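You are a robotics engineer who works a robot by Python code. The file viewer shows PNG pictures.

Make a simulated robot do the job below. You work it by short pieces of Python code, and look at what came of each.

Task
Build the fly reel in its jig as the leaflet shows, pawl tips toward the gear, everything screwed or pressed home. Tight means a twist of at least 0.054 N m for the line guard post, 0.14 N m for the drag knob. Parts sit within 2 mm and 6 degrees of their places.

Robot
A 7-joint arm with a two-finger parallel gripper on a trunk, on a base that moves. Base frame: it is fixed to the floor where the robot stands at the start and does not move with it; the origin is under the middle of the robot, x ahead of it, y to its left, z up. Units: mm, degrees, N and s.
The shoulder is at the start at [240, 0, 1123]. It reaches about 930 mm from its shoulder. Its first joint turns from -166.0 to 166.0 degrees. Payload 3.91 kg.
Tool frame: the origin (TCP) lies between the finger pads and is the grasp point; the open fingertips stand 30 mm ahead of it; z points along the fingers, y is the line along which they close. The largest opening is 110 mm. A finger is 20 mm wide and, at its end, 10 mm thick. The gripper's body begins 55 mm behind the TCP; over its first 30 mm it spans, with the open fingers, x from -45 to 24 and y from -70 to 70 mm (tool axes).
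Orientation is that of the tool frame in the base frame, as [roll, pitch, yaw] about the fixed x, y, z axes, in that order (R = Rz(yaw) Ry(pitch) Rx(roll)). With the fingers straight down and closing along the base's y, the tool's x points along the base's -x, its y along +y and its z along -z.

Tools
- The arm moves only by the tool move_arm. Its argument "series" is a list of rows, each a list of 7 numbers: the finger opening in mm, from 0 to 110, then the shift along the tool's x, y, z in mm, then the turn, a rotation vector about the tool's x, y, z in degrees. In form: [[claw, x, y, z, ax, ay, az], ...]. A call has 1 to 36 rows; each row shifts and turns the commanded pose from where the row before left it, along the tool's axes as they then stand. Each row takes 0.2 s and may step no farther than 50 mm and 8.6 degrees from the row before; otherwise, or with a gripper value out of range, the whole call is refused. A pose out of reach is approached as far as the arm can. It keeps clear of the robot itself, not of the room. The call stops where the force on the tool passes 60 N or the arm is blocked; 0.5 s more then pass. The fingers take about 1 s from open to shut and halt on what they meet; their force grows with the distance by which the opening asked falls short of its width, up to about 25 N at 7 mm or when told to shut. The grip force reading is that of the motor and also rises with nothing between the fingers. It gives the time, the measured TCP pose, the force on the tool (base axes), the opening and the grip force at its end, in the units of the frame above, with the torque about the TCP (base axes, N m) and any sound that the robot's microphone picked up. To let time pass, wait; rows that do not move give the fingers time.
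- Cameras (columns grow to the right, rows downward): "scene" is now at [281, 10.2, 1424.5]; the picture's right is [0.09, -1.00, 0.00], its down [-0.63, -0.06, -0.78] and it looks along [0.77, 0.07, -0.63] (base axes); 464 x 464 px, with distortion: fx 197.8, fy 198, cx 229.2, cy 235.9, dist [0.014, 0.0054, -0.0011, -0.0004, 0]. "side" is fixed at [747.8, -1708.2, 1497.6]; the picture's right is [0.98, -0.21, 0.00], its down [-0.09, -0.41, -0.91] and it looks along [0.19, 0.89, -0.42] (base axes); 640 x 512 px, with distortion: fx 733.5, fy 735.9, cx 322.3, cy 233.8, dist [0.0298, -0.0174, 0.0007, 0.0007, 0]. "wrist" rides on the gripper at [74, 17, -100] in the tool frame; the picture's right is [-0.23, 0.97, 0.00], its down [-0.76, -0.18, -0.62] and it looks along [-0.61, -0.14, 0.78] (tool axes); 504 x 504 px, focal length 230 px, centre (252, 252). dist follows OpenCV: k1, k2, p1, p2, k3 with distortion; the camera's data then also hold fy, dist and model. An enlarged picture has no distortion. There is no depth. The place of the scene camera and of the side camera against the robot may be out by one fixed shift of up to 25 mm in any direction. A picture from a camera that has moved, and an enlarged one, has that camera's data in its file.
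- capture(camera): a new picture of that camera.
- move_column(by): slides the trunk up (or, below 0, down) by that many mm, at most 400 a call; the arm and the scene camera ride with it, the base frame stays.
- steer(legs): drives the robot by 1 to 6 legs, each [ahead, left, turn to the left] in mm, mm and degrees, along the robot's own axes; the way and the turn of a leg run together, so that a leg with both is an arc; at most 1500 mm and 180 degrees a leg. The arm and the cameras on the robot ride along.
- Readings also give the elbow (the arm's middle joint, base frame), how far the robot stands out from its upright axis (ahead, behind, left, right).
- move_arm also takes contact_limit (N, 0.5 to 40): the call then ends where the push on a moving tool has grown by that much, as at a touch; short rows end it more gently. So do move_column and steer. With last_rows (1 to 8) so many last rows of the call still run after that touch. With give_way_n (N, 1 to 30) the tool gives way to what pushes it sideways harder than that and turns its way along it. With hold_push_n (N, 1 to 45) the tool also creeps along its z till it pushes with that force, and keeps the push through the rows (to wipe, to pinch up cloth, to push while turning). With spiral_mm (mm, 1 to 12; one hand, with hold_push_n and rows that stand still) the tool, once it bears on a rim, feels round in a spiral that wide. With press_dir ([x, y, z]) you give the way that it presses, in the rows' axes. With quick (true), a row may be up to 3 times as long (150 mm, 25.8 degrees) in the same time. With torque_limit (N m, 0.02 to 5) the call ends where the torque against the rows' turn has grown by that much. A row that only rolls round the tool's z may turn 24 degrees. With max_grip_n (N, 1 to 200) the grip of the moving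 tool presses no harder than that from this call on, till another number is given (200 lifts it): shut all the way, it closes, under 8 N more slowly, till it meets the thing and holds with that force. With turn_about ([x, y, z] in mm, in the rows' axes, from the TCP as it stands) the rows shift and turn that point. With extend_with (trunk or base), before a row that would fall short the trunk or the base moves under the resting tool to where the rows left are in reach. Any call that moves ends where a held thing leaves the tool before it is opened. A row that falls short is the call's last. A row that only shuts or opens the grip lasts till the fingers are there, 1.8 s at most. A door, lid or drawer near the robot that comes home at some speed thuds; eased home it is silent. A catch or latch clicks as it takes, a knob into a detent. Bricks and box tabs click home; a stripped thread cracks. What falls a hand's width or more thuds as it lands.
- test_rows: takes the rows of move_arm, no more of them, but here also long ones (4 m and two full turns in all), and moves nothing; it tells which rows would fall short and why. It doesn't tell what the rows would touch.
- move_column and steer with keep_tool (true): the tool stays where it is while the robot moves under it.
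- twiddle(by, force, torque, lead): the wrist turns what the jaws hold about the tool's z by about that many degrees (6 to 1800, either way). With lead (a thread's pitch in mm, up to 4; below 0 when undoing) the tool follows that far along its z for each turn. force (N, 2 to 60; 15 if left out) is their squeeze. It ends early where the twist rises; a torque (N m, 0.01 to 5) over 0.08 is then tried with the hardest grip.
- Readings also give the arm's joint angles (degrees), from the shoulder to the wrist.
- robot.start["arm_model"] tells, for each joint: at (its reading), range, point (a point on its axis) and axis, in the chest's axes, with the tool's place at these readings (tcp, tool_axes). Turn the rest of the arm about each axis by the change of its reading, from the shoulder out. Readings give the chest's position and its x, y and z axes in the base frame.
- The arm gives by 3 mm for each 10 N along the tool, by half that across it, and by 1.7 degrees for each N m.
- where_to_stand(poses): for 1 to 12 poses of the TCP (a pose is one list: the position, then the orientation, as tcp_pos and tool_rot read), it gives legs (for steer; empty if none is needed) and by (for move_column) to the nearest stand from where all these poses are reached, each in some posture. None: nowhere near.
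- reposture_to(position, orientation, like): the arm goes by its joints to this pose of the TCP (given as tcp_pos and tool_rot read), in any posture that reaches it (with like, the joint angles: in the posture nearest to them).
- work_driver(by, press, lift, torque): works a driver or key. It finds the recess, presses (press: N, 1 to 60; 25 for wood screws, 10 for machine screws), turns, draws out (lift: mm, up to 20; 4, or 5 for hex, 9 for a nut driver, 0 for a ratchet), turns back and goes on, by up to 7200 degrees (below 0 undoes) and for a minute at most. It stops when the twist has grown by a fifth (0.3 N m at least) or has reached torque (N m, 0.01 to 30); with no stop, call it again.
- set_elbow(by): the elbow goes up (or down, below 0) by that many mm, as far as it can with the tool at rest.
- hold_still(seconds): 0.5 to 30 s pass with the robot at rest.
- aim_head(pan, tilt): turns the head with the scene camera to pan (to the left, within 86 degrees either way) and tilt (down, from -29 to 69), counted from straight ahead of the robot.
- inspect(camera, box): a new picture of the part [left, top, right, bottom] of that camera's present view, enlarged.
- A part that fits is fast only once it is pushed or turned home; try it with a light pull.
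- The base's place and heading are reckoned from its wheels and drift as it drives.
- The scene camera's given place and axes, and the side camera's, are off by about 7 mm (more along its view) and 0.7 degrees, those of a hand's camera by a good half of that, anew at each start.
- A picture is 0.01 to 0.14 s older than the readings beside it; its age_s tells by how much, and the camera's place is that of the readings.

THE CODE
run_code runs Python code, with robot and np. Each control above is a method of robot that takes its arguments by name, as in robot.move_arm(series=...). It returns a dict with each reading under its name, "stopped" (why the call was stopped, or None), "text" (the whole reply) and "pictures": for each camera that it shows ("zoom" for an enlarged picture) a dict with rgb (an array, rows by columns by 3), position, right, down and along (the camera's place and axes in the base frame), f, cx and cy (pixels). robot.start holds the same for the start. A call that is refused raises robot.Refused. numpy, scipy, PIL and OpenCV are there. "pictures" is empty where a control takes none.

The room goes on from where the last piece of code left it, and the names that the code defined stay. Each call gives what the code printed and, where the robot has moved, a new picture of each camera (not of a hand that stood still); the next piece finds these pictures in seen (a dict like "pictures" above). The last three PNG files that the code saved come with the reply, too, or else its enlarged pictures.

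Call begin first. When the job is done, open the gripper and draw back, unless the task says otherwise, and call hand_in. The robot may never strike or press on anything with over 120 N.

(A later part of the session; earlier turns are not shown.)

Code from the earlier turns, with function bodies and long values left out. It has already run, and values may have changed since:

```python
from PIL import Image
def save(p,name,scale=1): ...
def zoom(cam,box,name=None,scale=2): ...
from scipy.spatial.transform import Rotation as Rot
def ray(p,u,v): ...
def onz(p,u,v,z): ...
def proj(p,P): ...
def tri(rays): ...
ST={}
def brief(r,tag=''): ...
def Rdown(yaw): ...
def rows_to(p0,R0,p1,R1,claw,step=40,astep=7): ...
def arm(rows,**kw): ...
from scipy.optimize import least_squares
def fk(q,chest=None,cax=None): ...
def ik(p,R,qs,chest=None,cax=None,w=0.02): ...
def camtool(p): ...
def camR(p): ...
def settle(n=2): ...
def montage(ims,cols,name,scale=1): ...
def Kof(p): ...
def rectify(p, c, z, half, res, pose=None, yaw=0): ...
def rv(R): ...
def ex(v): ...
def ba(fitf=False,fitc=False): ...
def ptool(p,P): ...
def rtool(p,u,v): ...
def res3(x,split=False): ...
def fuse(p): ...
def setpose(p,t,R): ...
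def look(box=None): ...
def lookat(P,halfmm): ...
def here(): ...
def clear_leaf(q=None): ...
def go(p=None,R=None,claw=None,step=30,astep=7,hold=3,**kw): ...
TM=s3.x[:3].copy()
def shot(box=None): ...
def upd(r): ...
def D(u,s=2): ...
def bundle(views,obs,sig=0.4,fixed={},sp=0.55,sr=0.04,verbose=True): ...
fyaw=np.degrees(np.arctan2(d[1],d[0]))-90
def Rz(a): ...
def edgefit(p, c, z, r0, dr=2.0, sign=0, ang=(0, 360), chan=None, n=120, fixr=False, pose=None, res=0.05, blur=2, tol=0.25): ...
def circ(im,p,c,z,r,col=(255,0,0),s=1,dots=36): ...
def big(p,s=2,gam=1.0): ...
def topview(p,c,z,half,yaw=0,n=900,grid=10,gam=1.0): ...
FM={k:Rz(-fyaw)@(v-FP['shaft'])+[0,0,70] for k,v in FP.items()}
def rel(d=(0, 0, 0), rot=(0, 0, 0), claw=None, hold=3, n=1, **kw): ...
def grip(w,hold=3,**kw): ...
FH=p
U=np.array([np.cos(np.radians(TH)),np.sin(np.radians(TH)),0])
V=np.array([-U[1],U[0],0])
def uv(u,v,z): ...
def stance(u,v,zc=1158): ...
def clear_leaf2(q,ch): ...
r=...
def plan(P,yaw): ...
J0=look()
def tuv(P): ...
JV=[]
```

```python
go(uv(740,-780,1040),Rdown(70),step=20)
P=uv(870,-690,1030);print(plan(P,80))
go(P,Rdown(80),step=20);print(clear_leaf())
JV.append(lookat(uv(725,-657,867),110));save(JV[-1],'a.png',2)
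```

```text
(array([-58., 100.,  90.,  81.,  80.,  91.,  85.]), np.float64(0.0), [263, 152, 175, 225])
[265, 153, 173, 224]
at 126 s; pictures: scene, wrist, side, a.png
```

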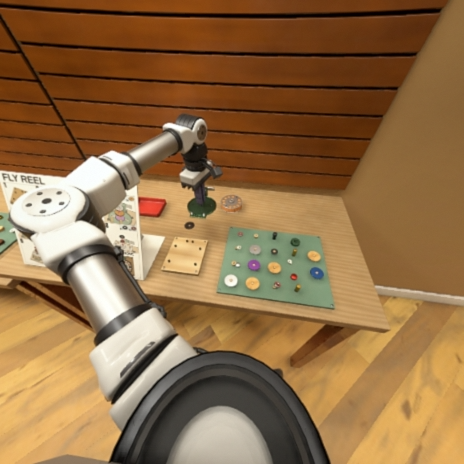

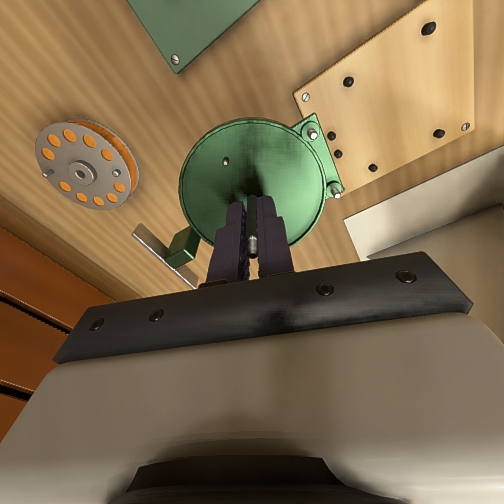

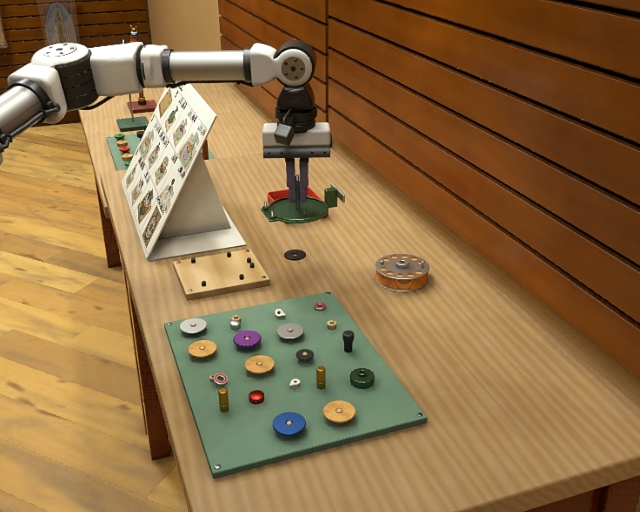

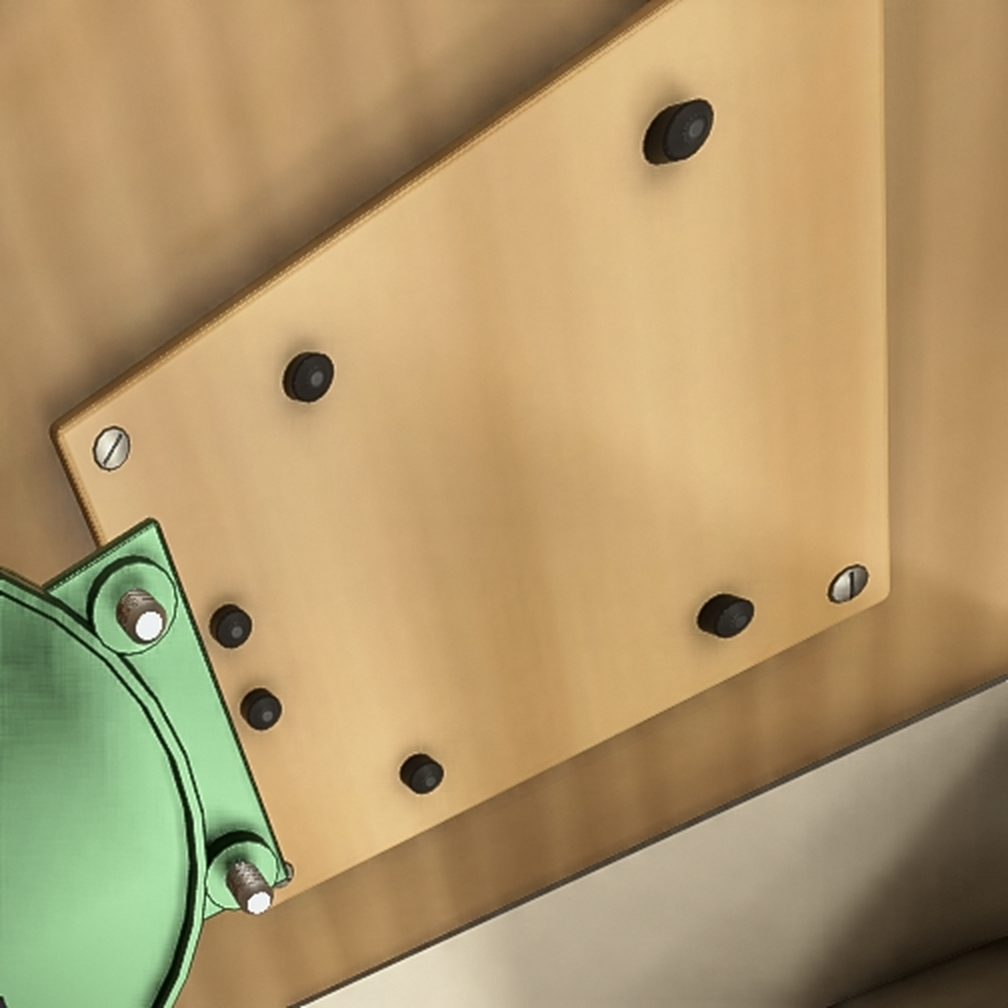

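```python
ob=dict(pFR={0:(317,213),1:(323,411),3:(693,129)},pFL={0:(824,60),1:(831,275),3:(735,620)},pBR={0:(326,584),1:(317,739),2:(240,553),3:(316,379)},pBL={0:(746,476),1:(743,641),3:(426,780)},
 pSR={0:(474,674),1:(463,818),3:(234,632)},pSL={0:(565,652),1:(555,798),3:(264,715)},sFR={0:(253,56),1:(263,264)},sFL={1:(900,82),2:(878,500),3:(848,583)},sBL={0:(737,637),1:(728,780)},sBR={2:(120,619),3:(111,448),1:(269,876)},
 leaf={0:(919,620),1:(910,757)})
JP_=bundle(JV,{k:{i:D(u) for i,u in v.items()} for k,v in ob.items()})
for k,v in JP_.items(): print(k,v,tuv(v))
c4=np.mean([JP_[k] for k in ('pFR','pFL','pBR','pBL')],0)
d=JP_['pFL']+JP_['pBL']-JP_['pFR']-JP_['pBR'];y1=np.degrees(np.arctan2(d[1],d[0]))-90
d=(JP_['pSR']+JP_['pSL'])/2-c4;y2=np.degrees(np.arctan2(d[1],d[0]));print(c4,y1,y2)
for k,v in JP_.items(): print(k,Rz(-y1)@(v-c4))
def pnp_tool(obs,model,x0,sig=0.3):
    # obs: list of (view,name,uv) ; returns pose of the model in the tool frame
    R0,t0=x0
    def res(x):
        R=R0@ex(np.radians(x[3:]));return np.concatenate([(ptool(p,R@model[k]+t0+x[:3])-u)/sig for p,k,u in obs]+[x[3:]/3])
    s=least_squares(res,np.zeros(6));print('pnp rms',np.sqrt((s.fun[:-3]**2).mean())*sig)
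    return R0@ex(np.radians(s.x[3:])),t0+s.x[:3]
FM['pinR'][2]=FM['pinL'][2]=13.5
x0=(Rdown(15).T@Rz(fyaw),np.array([0,0,55.]))
obs=[(FH,k,D(u)) for k,u in dict(studR=(803,139),studL=(923,436),pinR=(366,276),cR=(809,27),cL=(954,409),shaft=(505,733)).items()]
print(pnp_tool(obs,FM,x0))
obs=[(JV[3],'studR',D((148,625))),(JV[3],'studL',D((258,901))),(JV[3],'cR',D((154,520))),(JV[2],'shaft',D((552,546))),(JV[1],'studR',D((160,560))),(JV[1],'studL',D((280,859))),(JV[1],'cL',D((311,831))),(JV[1],'cR',D((166,445))),(FH,'pinR',D((366,276)))]
HR,Ht=pnp_tool(obs,FM,x0);print(HR,Ht)
```

```text
rms px 0.34337371596639893 max 1.1851198944295334 pose corr [[-0.1, -0.3, 0.1], [0.4, 0.6, -0.5], [-0.1, -0.8, 0.1], [-0.2, 0.5, 0.3]]
pFR [ 784.546 -592.907  881.082] [ 690.739 -699.951  881.082]
pFL [ 771.384 -501.544  880.245] [ 690.904 -607.645  880.245]
pBR [ 850.685 -583.067  879.987] [ 757.606 -699.761  879.987]
pBL [ 837.658 -491.649  879.502] [ 757.912 -607.42   879.502]
pSR [ 874.354 -543.74   879.677] [ 786.704 -664.263  879.677]
pSL [ 871.248 -522.702  879.502] [ 786.667 -642.997  879.502]
sFR [ 760.505 -605.508  873.106] [ 665.13  -708.949  873.106]
sFL [ 744.715 -496.937  873.7  ] [ 665.179 -599.236  873.7  ]
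sBL [ 873.195 -478.093  873.429] [ 795.033 -599.136  873.429]
sBR [ 889.51 -586.84  873.47] [ 795.479 -709.099  873.47 ]
leaf [ 876.345 -426.092  862.142] [ 805.657 -548.135  862.142]
[ 811.068 -542.292  880.204] 8.153839430278097 8.35902669244198
pFR [-33.433 -46.342   0.878]
pFL [-33.504  45.964   0.041]
pBR [ 33.433 -45.982  -0.217]
pBL [33.504 46.36  -0.702]
pSR [ 62.44  -10.409  -0.526]
pSL [62.35  10.856 -0.702]
sFR [-59.018 -55.406  -7.098]
sFL [-59.25   54.307  -6.504]
sBL [70.604 54.738 -6.775]
sBR [ 71.33  -55.223  -6.734]
leaf [ 81.097 105.767 -18.062]
pnp rms 0.5656930474446105
(array([[-0.31 , -0.951,  0.013],
       [-0.951,  0.31 ,  0.007],
       [-0.011, -0.01 , -1.   ]]), array([ 0.352, -0.407, 53.86 ]))
pnp rms 0.5152269392078699
[[-0.309 -0.951  0.006]
 [-0.951  0.309  0.004]
 [-0.006 -0.005 -1.   ]] [ 0.421 -0.343 54.158]
at 126 s; pictures: none, as the robot has not moved
```

```python
JY=8.25;JC=np.array([c4[0],c4[1],872.5])
def jig(a,b,z=0): return JC+Rz(JY)@np.array([a,b,z],float)
LEAF=[jig(*a) for a in [(44,510,247),(44,106,247),(-104,106,-15),(-104,510,-15)]]
sc=robot.capture(camera='scene')['pictures']['scene']
print([proj(sc,a) for a in LEAF])
Rp=Rz(JY)@HR.T
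print(Rot.from_matrix(Rp).as_euler('xyz',degrees=True))
def tcp_for(Pworld,Ptool,R): return np.array(Pworld,float)-R@np.array(Ptool,float)
go(jig(40,-60,130),Rp,step=15)
go(tcp_for(jig(0,0,50),Ht,Rp),Rp,step=12);print(clear_leaf())
r=go(tcp_for(jig(0,0,14),Ht,Rp),Rp,step=5,contact_limit=4);brief(r);print(clear_leaf())
p=lookat(jig(0,-25,10),85);im=big(p)
for k,v in JP_.items(): circ(im,p,v,v[2],3.5 if k[0]=='s' else 1.5,s=2,dots=12)
Image.fromarray(im).save('a.png');JH=p
zs=zoom('side',[165,200,285,310],'b.png',1.6)
zoom('scene',[130,190,230,290],'c.png',2)
```

```text
[array([ 11.107, 175.144]), array([144.179, 188.342]), array([150.305, 282.274]), array([ 37.019, 267.169])]
[179.743  -0.37  -99.722]
[370, 127, 104, 189]
 t 132.9 p [814.5, -542.2, 942.0] rot [179.8, -0.6, -99.7] F [0.2, -0.5, -2.1] T [0.01, 0.02, 0.0] w 7.0 g 24.7 stop None ['mean force: [-0.22, 0.14, -1.29]', "joints allow a turn about the tool's z of: [90.0, -250.0]"]
[358, 114, 104, 184]
at 133 s; pictures: scene, wrist, side, a.png, b.png, c.png
```

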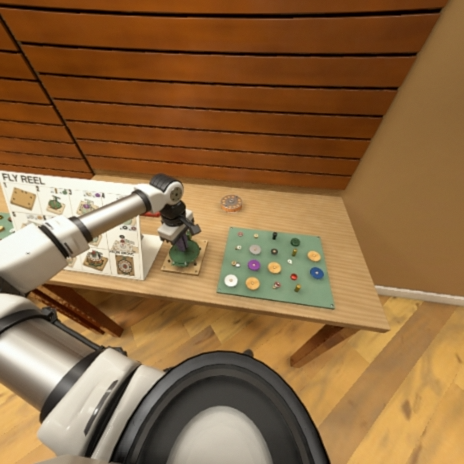

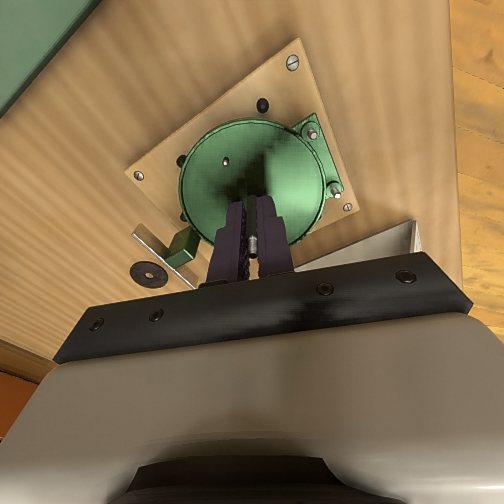

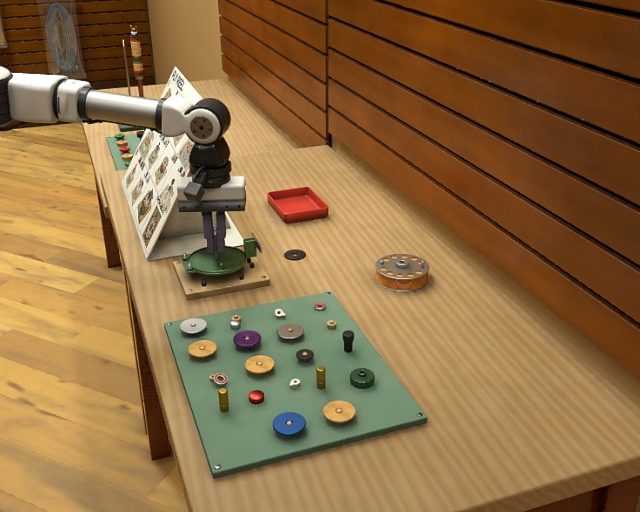

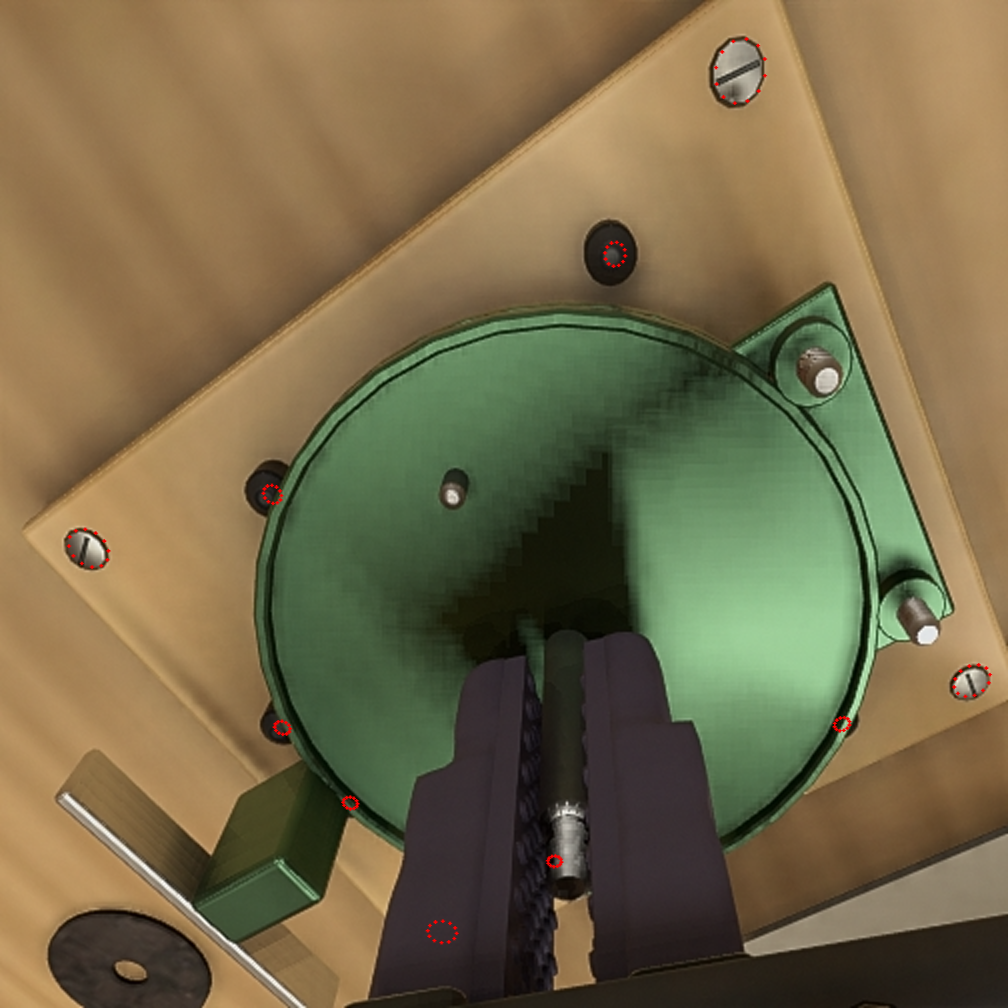

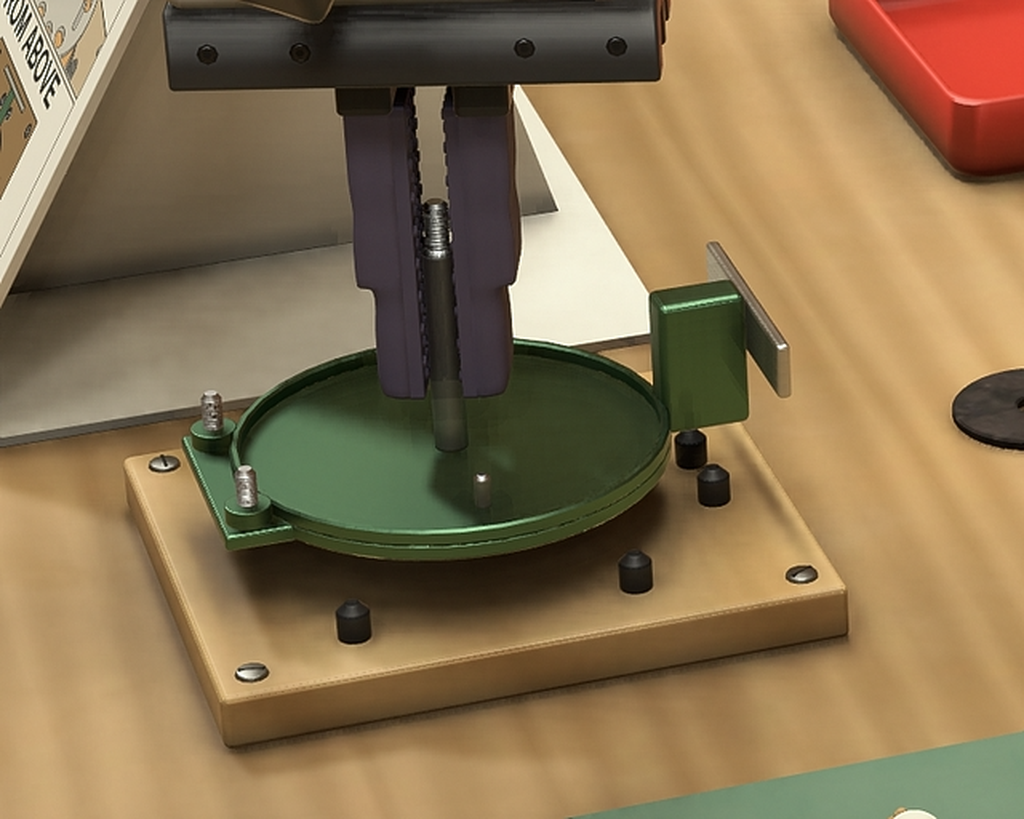

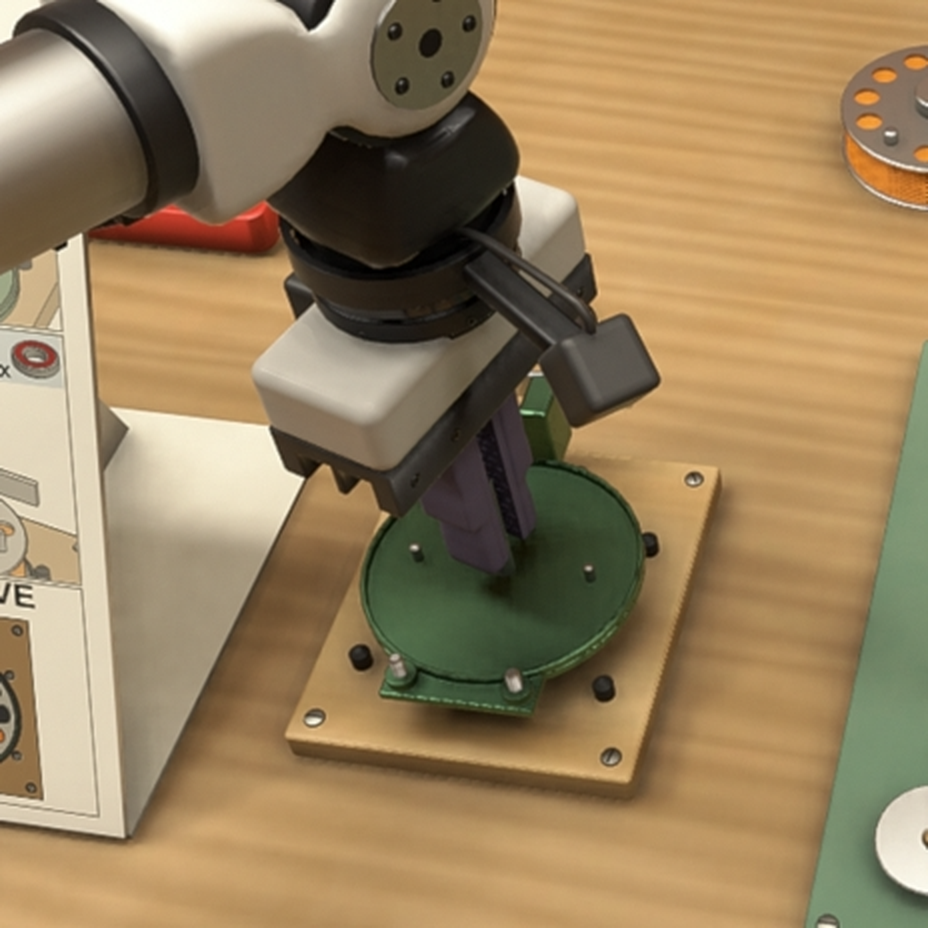

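```python
chR=lambda im:im[...,0]
def visible(p,P,m=8):
    u=proj(p,P);return m<u[0]<503-m and m<u[1]<503-m
for k in ('sFR','sFL','sBR','sBL'):
    rays=[]
    for p in JV+[JH]:
        if not visible(p,JP_[k]): continue
        x,qf=edgefit(p,JP_[k],872.6,3.8,0.9,sign=1,chan=chR,n=60)
        print(k,x,round(qf,2))
```

```text
sFR [ 760.481 -605.466    3.893] 0.98
sFR [ 760.608 -605.374    3.901] 1.0
sFR [ 760.037 -605.76     3.949] 0.48
sFR [ 760.958 -605.555    3.885] 1.0
sFL [ 744.685 -496.267    3.925] 1.0
sFL [ 745.408 -495.82     3.95 ] 1.0
sFL [ 743.997 -496.159    3.962] 0.98
sFL [ 744.953 -495.857    3.966] 1.0
sBR [ 889.026 -585.969    3.681] 0.4
sBR [ 889.76  -586.471    3.866] 0.77
sBR [ 890.602 -586.045    3.974] 1.0
sBR [ 889.422 -586.654    3.9  ] 1.0
sBR [ 890.571 -586.705    3.924] 1.0
sBL [ 873.517 -477.518    3.91 ] 1.0
sBL [ 873.793 -477.302    3.961] 1.0
sBL [ 873.499 -477.564    4.15 ] 0.52
sBL [ 873.45  -477.069    3.994] 0.68
sBL [ 872.685 -477.604    4.312] 0.48
at 133 s; pictures: none, as the robot has not moved
```

```python
views=JV+[JH]
ob2={k:{i:D(u) for i,u in v.items()} for k,v in ob.items() if k[0]=='p'}
ob2['pFR'][4]=D((612,256));ob2['pBR'][4]=D((269,496))
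for k in ('sFR','sFL','sBR','sBL'):
    ob2[k]={}
    for i,p in enumerate(views):
        if not visible(p,JP_[k]): continue
        x,qf=edgefit(p,JP_[k],873.4,3.9,0.9,sign=1,chan=chR,n=60)
        if qf>0.85: ob2[k][i]=proj(p,[x[0],x[1],873.4])
JP2=bundle(views,ob2,sig=0.3)
c4=np.mean([JP2[k] for k in ('pFR','pFL','pBR','pBL')],0)
for k,v in JP2.items(): print(k,v,Rz(-JY)@(v-c4))
print(c4,JH['t'],JH['raw'][0],JH['tp'])
```

```text
rms px 0.288248051920437 max 0.9908655106209494 pose corr [[-0.0, -0.3, 0.1], [0.5, 0.7, -0.7], [0.0, -0.9, 0.4], [-0.1, 0.5, 0.3], [-0.4, 0.0, -0.0]]
pFR [ 784.638 -592.887  881.125] [-33.508 -46.269   0.849]
pFL [ 771.47  -501.532  880.264] [-33.43   46.03   -0.011]
pBR [ 850.798 -583.103  880.227] [ 33.371 -46.079  -0.049]
pBL [ 837.733 -491.633  879.486] [33.567 46.318 -0.789]
pSR [ 874.42  -543.723  879.636] [ 62.399 -10.497  -0.639]
pSL [ 871.318 -522.684  879.463] [62.348 10.77  -0.813]
sFR [ 760.657 -605.548  873.27 ] [-59.057 -55.358  -7.005]
sFL [ 744.949 -496.839  873.876] [-59.004  54.48   -6.399]
sBR [ 889.584 -586.788  873.942] [ 71.228 -55.292  -6.334]
sBL [ 873.236 -478.312  873.927] [70.614 54.407 -6.349]
[ 811.16  -542.289  880.275] [ 812.959 -542.117  942.238] [ 813.358 -542.149  942.266] [ 814.5 -542.2  942. ]
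at 133 s; pictures: none, as the robot has not moved
```

```python
JC=np.array([c4[0],c4[1]-0.15,872.3])
LM={k:dict(P=JP2[k],r=3.92,dr=1.0,sign=1,chan=chR) for k in ('sFR','sFL','sBR','sBL')}
def locate(p,names=None,verbose=False,LMs=None):
    LMs=LM if LMs is None else LMs
    t0,R=p['raw'];setpose(p,t0,R);used={}
    for it in range(2):
        rays=[];used={}
        for k in (names or LMs):
            L=LMs[k];P=L['P']
            if not visible(p,P,14): continue
            x,qf=edgefit(p,P,P[2],L['r'],L['dr']*(1.5 if it==0 else 0.8),sign=L['sign'],chan=L['chan'],n=48)
            if qf<L.get('q',0.8) or abs(x[2]-L['r'])>0.25+0.01*L['r']: continue
            o,d=ray(p,*proj(p,[x[0],x[1],P[2]]));rays.append((P,d));used[k]=(P,d)
        A=np.eye(3)/0.6**2;b=A@(t0+R@TM)
        for P,d in rays:
            Mx=(np.eye(3)-np.outer(d,d))/0.12**2;A=A+Mx;b=b+Mx@P
        C=np.linalg.solve(A,b);setpose(p,C-R@TM,R)
    p['res']={k:round(float(np.linalg.norm(np.cross(P-C,d))),2) for k,(P,d) in used.items()}
    if verbose: print('locate',p['t'],'corr',(p['t']-t0).round(2),p['res'])
    return p
def fix(center=None,half=85,verbose=True):
    p=locate(lookat(jig(0,-25,10) if center is None else center,half),verbose=verbose);ST['p']=p['t'].copy();ST['R']=p['R'].copy();return p
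def rerr(Rt): return np.degrees(rv(Rt@ST['R'].T))
for it in range(4):
    p=fix();e=jig(0,0,12)-(p['t']+p['R']@Ht);print('err',e,rerr(Rp))
    if np.abs(e[:2]).max()<0.25 and it>0: break
    rel(e,rerr(Rp),hold=4)
```

```text
locate [ 813.028 -542.15   942.292] corr [-0.33 -0.    0.03] {'sFR': 0.09, 'sFL': 0.13, 'sBR': 0.12}
err [-1.864  0.723 -3.841] [ 0.249  0.029 -0.023]
locate [ 810.62  -541.429  938.103] corr [ 0.16 -0.41  0.93] {'sFR': 0.14, 'sFL': 0.13, 'sBR': 0.17}
err [ 0.736 -0.516  0.355] [-0.298 -0.174 -0.038]
locate [ 811.885 -541.75   938.633] corr [-0.23  0.05 -0.09] {'sFR': 0.04, 'sFL': 0.2, 'sBR': 0.22}
err [-0.641  0.374 -0.182] [ 0.303 -0.054  0.043]
locate [ 811.453 -541.194  938.225] corr [ 0.51 -0.28  0.58] {'sFR': 0.1, 'sFL': 0.16, 'sBR': 0.19}
err [-0.5   -0.865  0.234] [-0.419  0.253 -0.007]
at 137 s; pictures: scene, wrist, side, 232_zoom.png, 235_zoom.png, 238_zoom.png
```

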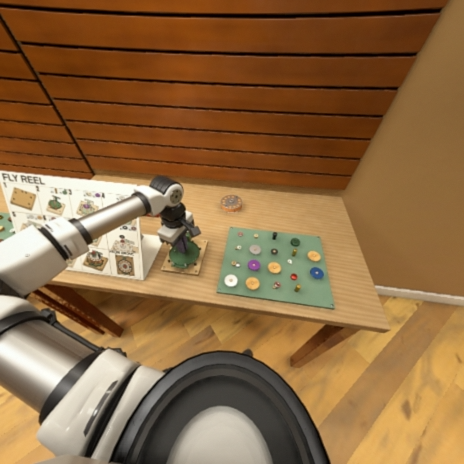

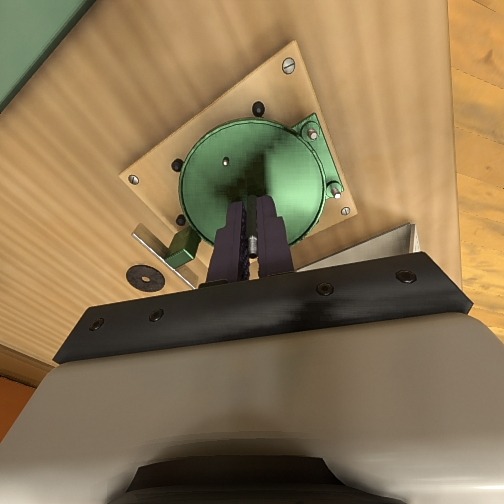

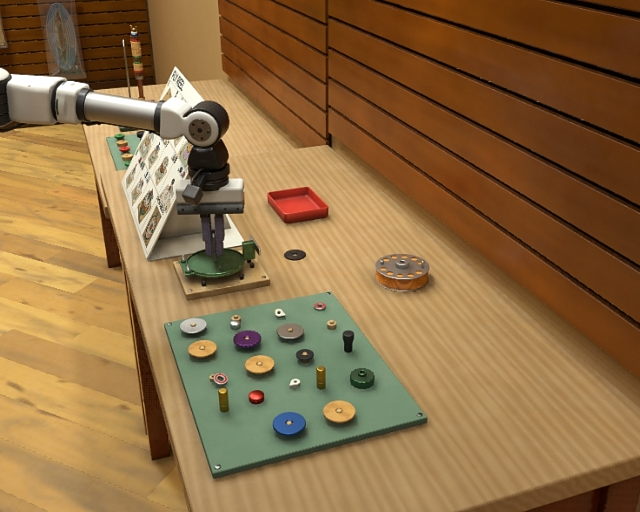

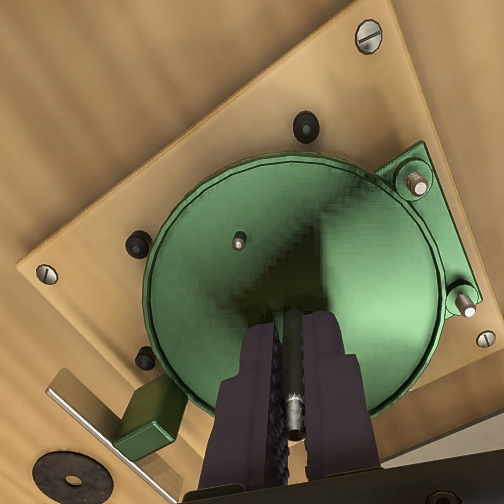

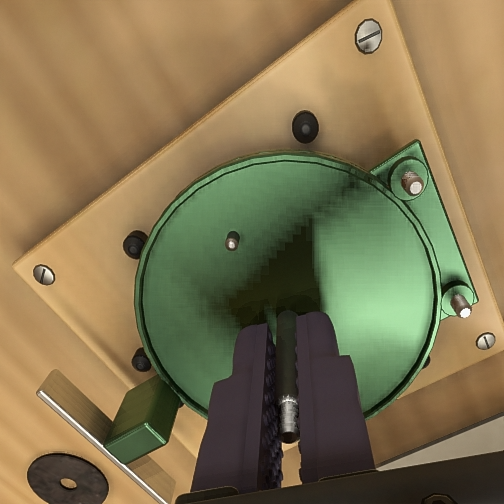

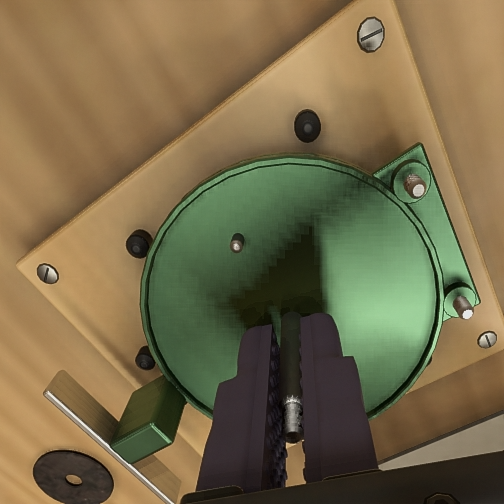

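```python
def st(tag=''):
    p=fix(verbose=False);print(tag,'t',ST['r']['time_s'],'P',(p['t']-JC).round(2),'rot',(-rerr(Rp)).round(2),'q',ST['r']['joint angles']);return p
st('now')
for d in [(0,0,0),(0,0,0),(0.5,0,0),(0.5,0,0),(0,0,0),(-0.5,0,0),(-0.5,0,0),(0,0.5,0),(0,0.5,0),(0,-0.5,0),(0,-0.5,0),(0,0,3),(0,0,3),(0,0,-3),(0,0,-3)]:
    rel(d,hold=4);st(str(d))
Image.fromarray(np.zeros((8,8,3),np.uint8)).save('a.png')
```

```text
now t 137.3 P [-1.34  0.07 65.81] rot [-0.27 -0.08  0.01] q [-81.6, 95.1, 95.7, 110.8, 86.6, 83.0, 79.9]
(0, 0, 0) t 138.4 P [-1.34  0.16 65.93] rot [-0.27 -0.08  0.01] q [-81.6, 95.1, 95.7, 110.8, 86.5, 83.0, 79.9]
(0, 0, 0) t 139.5 P [-1.33  0.14 65.95] rot [-0.27 -0.08  0.01] q [-81.6, 95.1, 95.7, 110.8, 86.5, 83.0, 79.9]
(0.5, 0, 0) t 140.6 P [-0.38  0.39 65.46] rot [-0.25 -0.1   0.  ] q [-81.5, 95.1, 95.8, 110.6, 86.6, 83.0, 79.9]
(0.5, 0, 0) t 141.7 P [ 0.94 -0.24 64.92] rot [-0.24 -0.08  0.04] q [-81.3, 95.0, 95.8, 110.4, 86.6, 82.9, 79.8]
(0, 0, 0) t 142.8 P [ 0.94 -0.22 64.94] rot [-0.24 -0.09  0.04] q [-81.3, 95.1, 95.8, 110.4, 86.6, 82.9, 79.8]
(-0.5, 0, 0) t 143.9 P [-0.25  0.46 65.53] rot [-0.25 -0.07  0.03] q [-81.5, 95.1, 95.8, 110.6, 86.6, 83.0, 79.9]
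(-0.5, 0, 0) t 145.0 P [-0.27  0.46 65.5 ] rot [-0.25 -0.07  0.03] q [-81.5, 95.1, 95.8, 110.6, 86.6, 82.9, 79.9]
(0, 0.5, 0) t 146.1 P [-0.27  0.47 65.51] rot [-0.25 -0.07  0.03] q [-81.5, 95.1, 95.8, 110.6, 86.6, 83.0, 79.9]
(0, 0.5, 0) t 147.2 P [-0.27  0.46 65.51] rot [-0.25 -0.07  0.03] q [-81.5, 95.1, 95.8, 110.6, 86.6, 83.0, 79.9]
(0, -0.5, 0) t 148.3 P [-0.27  0.46 65.52] rot [-0.25 -0.07  0.03] q [-81.5, 95.1, 95.8, 110.6, 86.6, 82.9, 79.9]
(0, -0.5, 0) t 149.4 P [-0.26  0.46 65.5 ] rot [-0.25 -0.07  0.03] q [-81.5, 95.1, 95.8, 110.6, 86.6, 82.9, 79.9]
(0, 0, 3) t 150.5 P [-1.2   0.24 68.03] rot [-0.27 -0.1   0.01] q [-81.6, 95.3, 95.5, 110.8, 86.3, 83.1, 79.9]
(0, 0, 3) t 151.6 P [-1.18  0.21 71.54] rot [-0.23 -0.08  0.06] q [-81.7, 95.6, 95.2, 110.8, 86.0, 83.3, 79.9]
(0, 0, -3) t 152.7 P [-1.13  0.2  69.06] rot [-0.24 -0.07  0.01] q [-81.6, 95.4, 95.4, 110.8, 86.2, 83.2, 79.9]
(0, 0, -3) t 153.8 P [-1.1   0.28 65.9 ] rot [-0.26 -0.07  0.03] q [-81.6, 95.2, 95.7, 110.7, 86.5, 82.9, 79.9]
at 154 s; pictures: scene, wrist, side, a.png
```

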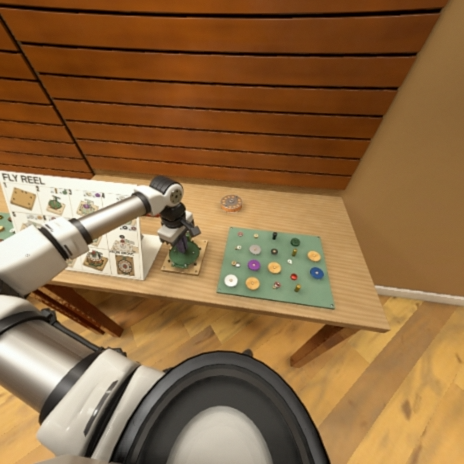

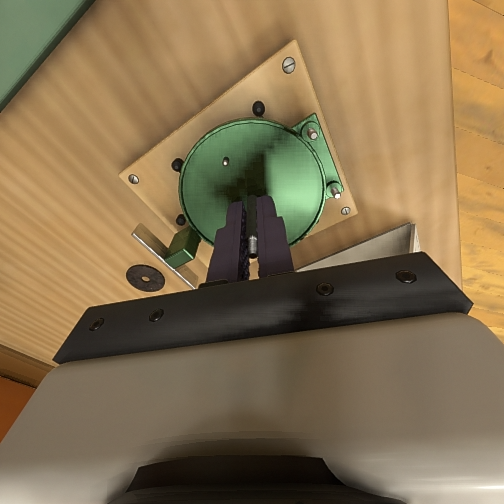

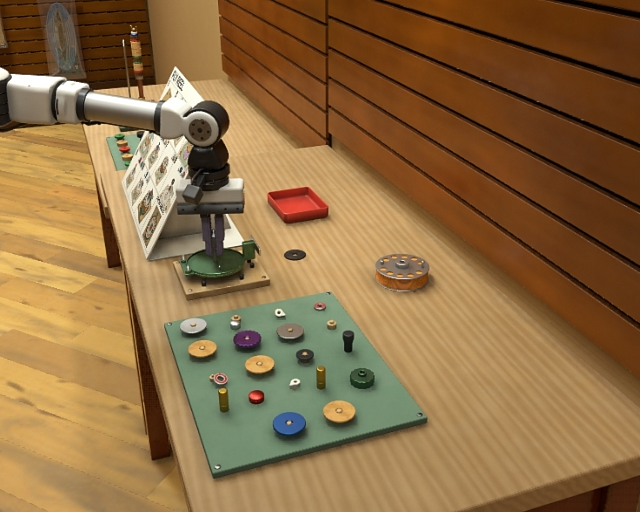

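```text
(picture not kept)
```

```python
def path(steps,claw=None,hold=4,**kw):
    if claw is not None: ST['claw']=claw
    R=ST['R'];rows=[]
    for s_ in steps:
        a=R.T@np.array(s_[:3],float);b=R.T@np.array(s_[3:6],float) if len(s_)>3 else np.zeros(3)
        rows.append([float(ST['claw']),*map(float,a),*map(float,b)])
    r=arm(rows+[[float(ST['claw']),0,0,0,0,0,0]]*hold,**kw)
    if r['stopped']: print('STOPPED',r['stopped'])
    here();return r
for d in [(0,0),(0.4,0),(0.4,0),(0.4,0),(0,0.4),(0,0.4),(0,-0.4),(0,-0.4),(0,-0.4),(0,0)]:
    path([(d[0],d[1],4),(0,0,0),(0,0,-4)]);st(str(d))
print('slow')
for k in range(2):
    path([(0,0,8),(0,0,0)]);st('up')
    path([(0,0,-1)]*8,contact_limit=3);st('down 1mm rows, contact')
    path([(0,0,8),(0,0,0)]);st('up')
    path([(0,0,-2)]*4);st('down 2mm rows')
Image.fromarray(np.zeros((8,8,3),np.uint8)).save('a.png')
```

```text
(0, 0) t 155.3 P [-0.23  0.67 65.21] rot [-0.24 -0.09  0.03] q [-81.5, 95.1, 95.8, 110.5, 86.6, 82.9, 80.0]
(0.4, 0) t 156.8 P [-0.5  -0.51 65.89] rot [-0.25 -0.07  0.06] q [-81.5, 95.2, 95.8, 110.7, 86.5, 82.9, 79.8]
(0.4, 0) t 158.3 P [-0.23  0.31 65.75] rot [-0.26 -0.08  0.04] q [-81.5, 95.2, 95.8, 110.6, 86.5, 82.9, 79.9]
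(0.4, 0) t 159.8 P [ 0.64  0.66 65.71] rot [-0.25 -0.06 -0.01] q [-81.3, 95.2, 95.8, 110.4, 86.5, 82.9, 80.0]
(0, 0.4) t 161.3 P [ 0.56  0.79 65.87] rot [-0.25 -0.06 -0.01] q [-81.4, 95.2, 95.8, 110.4, 86.4, 82.9, 80.0]
(0, 0.4) t 162.8 P [ 0.48  0.93 66.05] rot [-0.25 -0.06 -0.  ] q [-81.4, 95.3, 95.8, 110.4, 86.4, 82.8, 80.0]
(0, -0.4) t 164.3 P [ 0.6   1.09 65.61] rot [-0.26 -0.06 -0.01] q [-81.4, 95.3, 95.9, 110.4, 86.4, 82.8, 80.1]
(0, -0.4) t 165.8 P [-0.17 -0.19 65.75] rot [-0.27 -0.06  0.04] q [-81.4, 95.3, 95.9, 110.6, 86.4, 82.8, 79.8]
(0, -0.4) t 167.3 P [-0.2  -0.08 65.9 ] rot [-0.27 -0.06  0.04] q [-81.4, 95.3, 95.9, 110.6, 86.4, 82.8, 79.9]
(0, 0) t 168.8 P [-0.08 -0.48 66.55] rot [-0.25 -0.08  0.02] q [-81.4, 95.4, 95.8, 110.7, 86.3, 82.8, 79.8]
slow
up t 170.1 P [ 0.04 -1.35 74.91] rot [-0.23 -0.04  0.02] q [-81.4, 96.0, 95.0, 110.8, 85.5, 83.3, 79.8]
down 1mm rows, contact t 172.7 P [-0.26 -1.43 65.62] rot [-0.22 -0.11  0.02] q [-81.4, 95.4, 95.9, 110.8, 86.4, 82.7, 79.7]
up t 174.0 P [ 0.83 -1.13 73.16] rot [-0.24 -0.09  0.01] q [-81.3, 95.9, 95.2, 110.6, 85.6, 83.2, 79.8]
down 2mm rows t 175.7 P [ 0.8  -1.38 65.52] rot [-0.23 -0.07  0.03] q [-81.2, 95.4, 96.0, 110.6, 86.4, 82.6, 79.7]
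up t 177.0 P [ 0.89 -1.37 73.  ] rot [-0.24 -0.1   0.04] q [-81.3, 96.0, 95.2, 110.6, 85.6, 83.1, 79.7]
down 1mm rows, contact t 179.8 P [ 0.32 -1.4  65.69] rot [-0.22 -0.07  0.03] q [-81.3, 95.5, 96.0, 110.7, 86.3, 82.6, 79.7]
up t 181.1 P [ 0.09 -1.36 74.07] rot [-0.24 -0.11  0.01] q [-81.5, 95.1, 94.7, 110.8, 86.2, 83.9, 79.7]
down 2mm rows t 182.8 P [-0.91 -1.24 65.83] rot [-0.26 -0.1  -0.  ] q [-81.5, 94.6, 95.5, 110.9, 87.0, 83.4, 79.6]
at 183 s; pictures: scene, wrist, side, a.png
```

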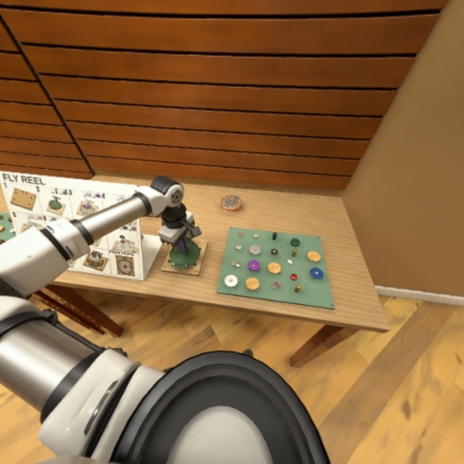

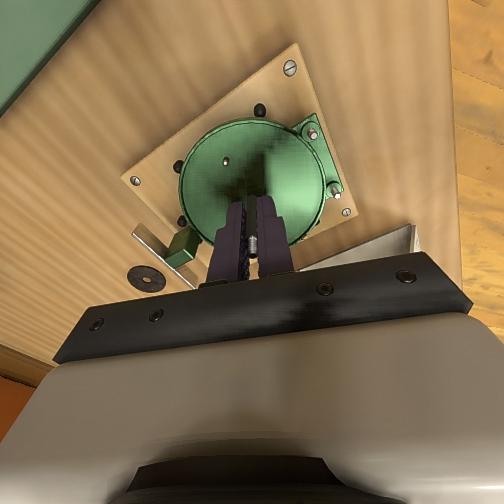

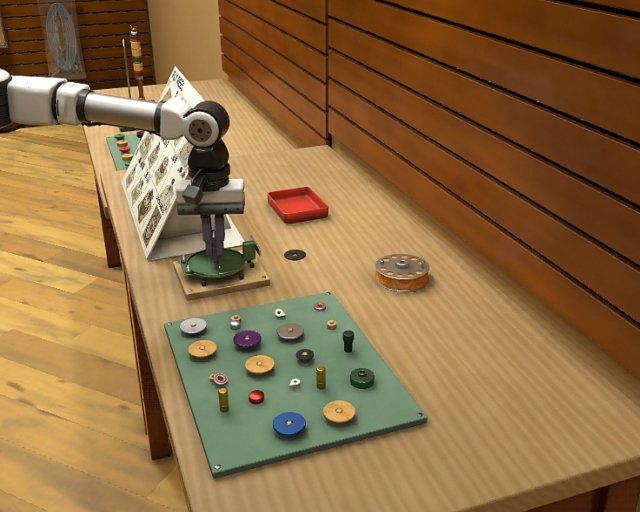

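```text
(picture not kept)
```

```python
def blank(): Image.fromarray(np.zeros((8,8,3),np.uint8)).save('a.png')
def servo(target,Pt,tol=0.3,n=10,fixf=None,ztol=1.0,verbose=False,bump=2.5):
    fixf=fixf or (lambda:fix(verbose=False))
    for it in range(n+1):
        p=fixf();e=np.array(target)-(p['t']+p['R']@np.array(Pt,float))
        if verbose: print('  err',e.round(2),p.get('res'))
        if (np.hypot(e[0],e[1])<tol and abs(e[2])<ztol) or it==n: break
        g=0.85 if np.linalg.norm(e)>1.5 else 0.65
        path([(g*e[0],g*e[1],bump),(0,0,g*e[2]-bump)],hold=3)
    print('servo',it,'err',e.round(2),'rot',np.round(Rot.from_matrix(p['R']).as_euler('xyz',degrees=True),2),p.get('res'))
    return p
def mf(r):
    for l in r['text'].split('\n'):
        if l.startswith('mean force'): return np.array(eval(l.split(':')[1]))
    return np.array(r['contact_force'])
def down(dz,lim=3,step=1.0,**kw):
    n=max(1,int(np.ceil(abs(dz)/step)));r=path([(0,0,-dz/n)]*n,hold=0 if n>33 else 3,contact_limit=lim,**kw)
    return r
def force(t=0.8):
    r=upd(robot.hold_still(seconds=t));here();return mf(r)
servo(jig(0,0,11),Ht,tol=0.35,verbose=True)
r=down(7,3);brief(r);p=fix();print('frame at',(p['t']+p['R']@Ht-JC).round(2),force())
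save(p,'a.png',2);zoom('side',[165,200,285,310],'b.png',1.6)
```

```text
err [ 0.85  2.26 -0.69] {'sFR': 0.04, 'sFL': 0.06, 'sBR': 0.06}
  err [-0.71  0.26 -0.13] {'sFR': 0.1, 'sFL': 0.04, 'sBR': 0.06}
  err [0.19 0.59 0.34] {'sFR': 0.06, 'sFL': 0.05, 'sBR': 0.07}
  err [-0.52 -0.21  0.65] {'sFR': 0.08, 'sFL': 0.05, 'sBR': 0.1}
  err [ 0.09 -0.7  -0.25] {'sFR': 0.06, 'sFL': 0.04, 'sBR': 0.03}
  err [-0.27  0.11  0.1 ] {'sFR': 0.1, 'sFL': 0.07, 'sBR': 0.04}
servo 5 err [-0.27  0.11  0.1 ] rot [179.85  -0.63 -99.69] {'sFR': 0.1, 'sFL': 0.07, 'sBR': 0.04}
 t 190.5 p [811.3, -540.8, 929.7] rot [179.8, -0.6, -99.7] F [0.5, 0.2, -1.2] T [0.02, 0.02, 0.0] w 7.0 g 24.6 stop None ['mean force: [0.12, -0.04, -1.44]', "joints allow a turn about the tool's z of: [90.0, -250.0]"]
locate [ 811.697 -541.367  930.542] corr [ 0.44 -0.09  0.46] {'sFR': 0.07, 'sFL': 0.06, 'sBR': 0.08}
frame at [0.54 0.05 4.09] [ 0.27  0.1  -1.6 ]
at 191 s; pictures: scene, wrist, side, a.png, b.png
```

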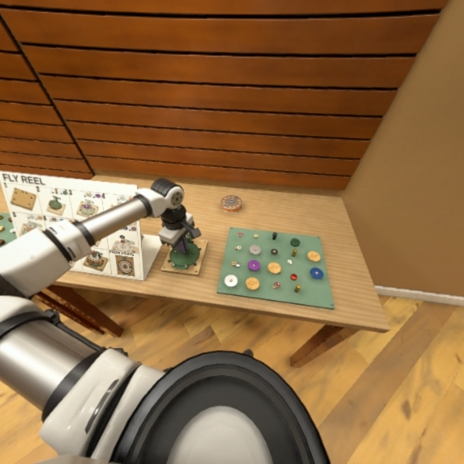

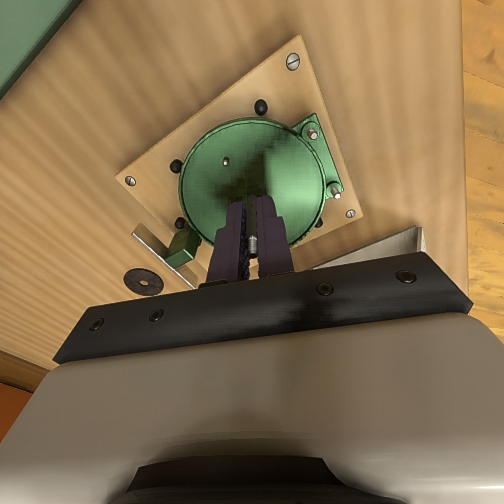

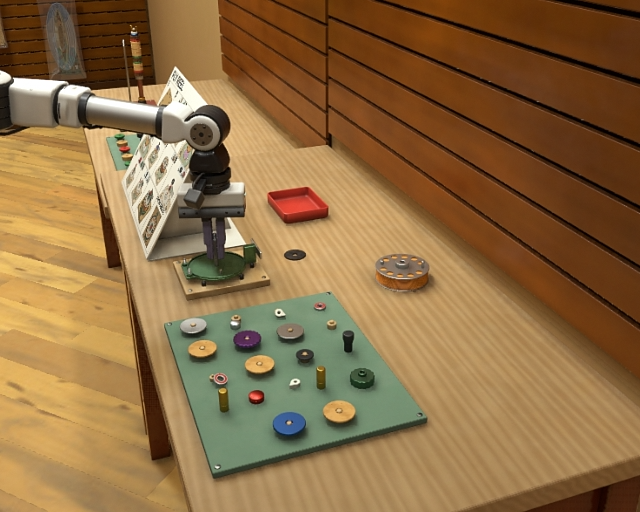

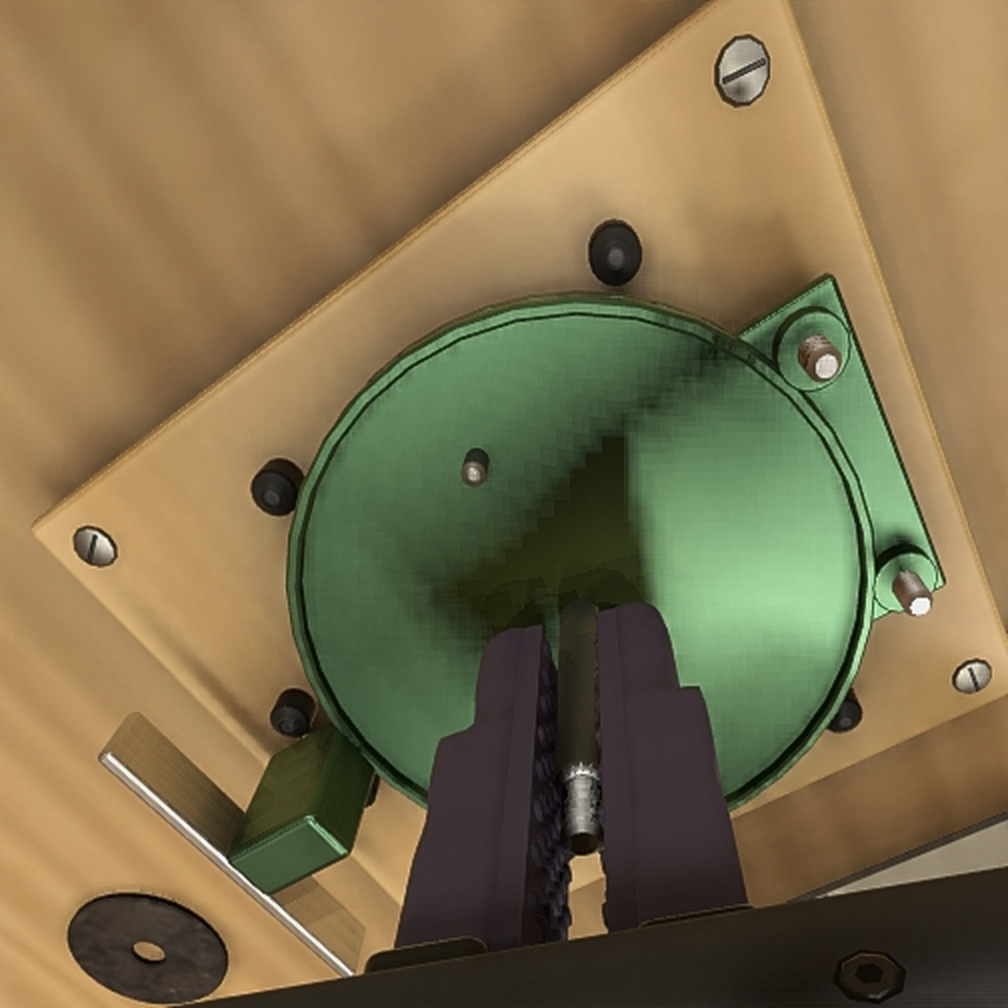

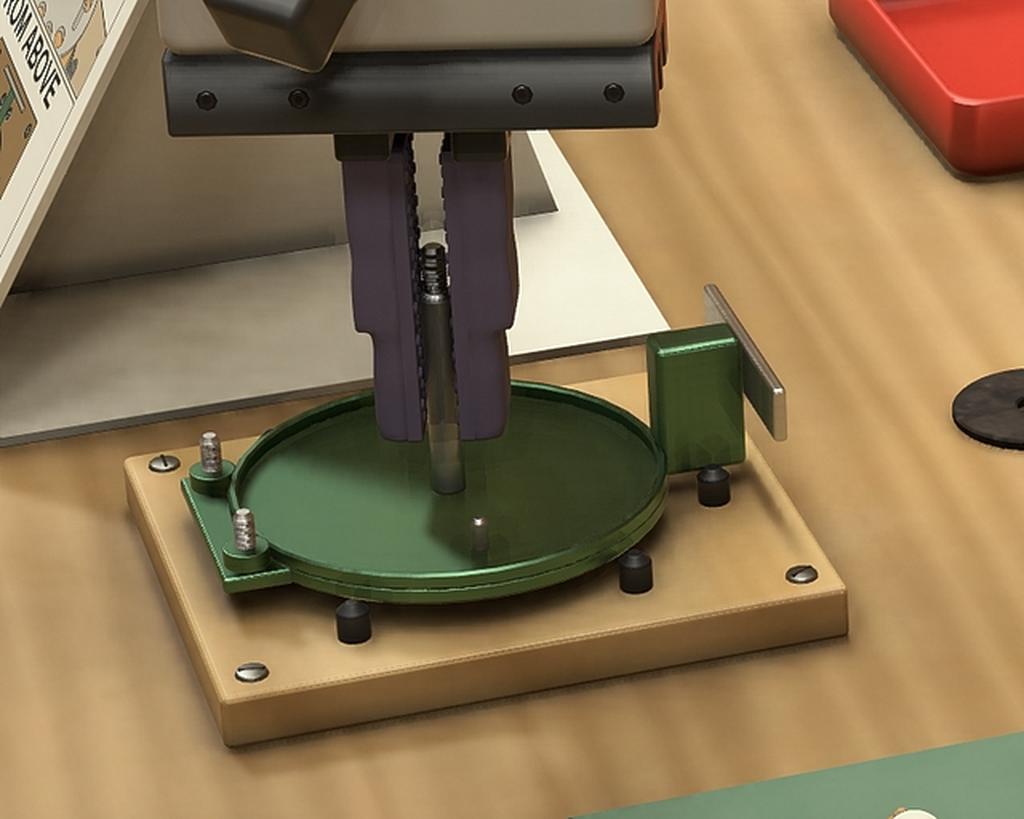

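```python
r=down(12,4);brief(r);p=fix();print('frame at',(p['t']+p['R']@Ht-JC).round(2),force())
save(p,'a.png',2);zoom('side',[165,200,285,310],'b.png',1.6)
```

```text
STOPPED stopped in row 9: the force on the tool changed by as much as was asked; the commanded pose now lies on the row's line, as far along as the tool got
 t 193.6 p [812.0, -541.3, 924.7] rot [179.9, -0.5, -99.7] F [0.0, -0.5, -0.2] T [0.07, -0.01, -0.01] w 7.0 g 24.3 stop stopped in row 9: the force on the tool changed by as much as was asked; the commanded pose now lies on the row's line, as far along as the tool got ["joints allow a turn about the tool's z of: [90.0, -250.0]", "stopped in row 9: the force on the tool changed by as much as was asked; the commanded pose now lies on the row's line, as far along as the tool got"]
locate [ 811.27  -542.005  924.97 ] corr [ 0.38 -0.45  0.91] {'sFR': 0.11, 'sFL': 0.07, 'sBR': 0.11}
frame at [ 0.15 -0.49 -1.48] [ 0.21 -0.66  0.46]
at 194 s; pictures: scene, wrist, side, a.png, b.png
```

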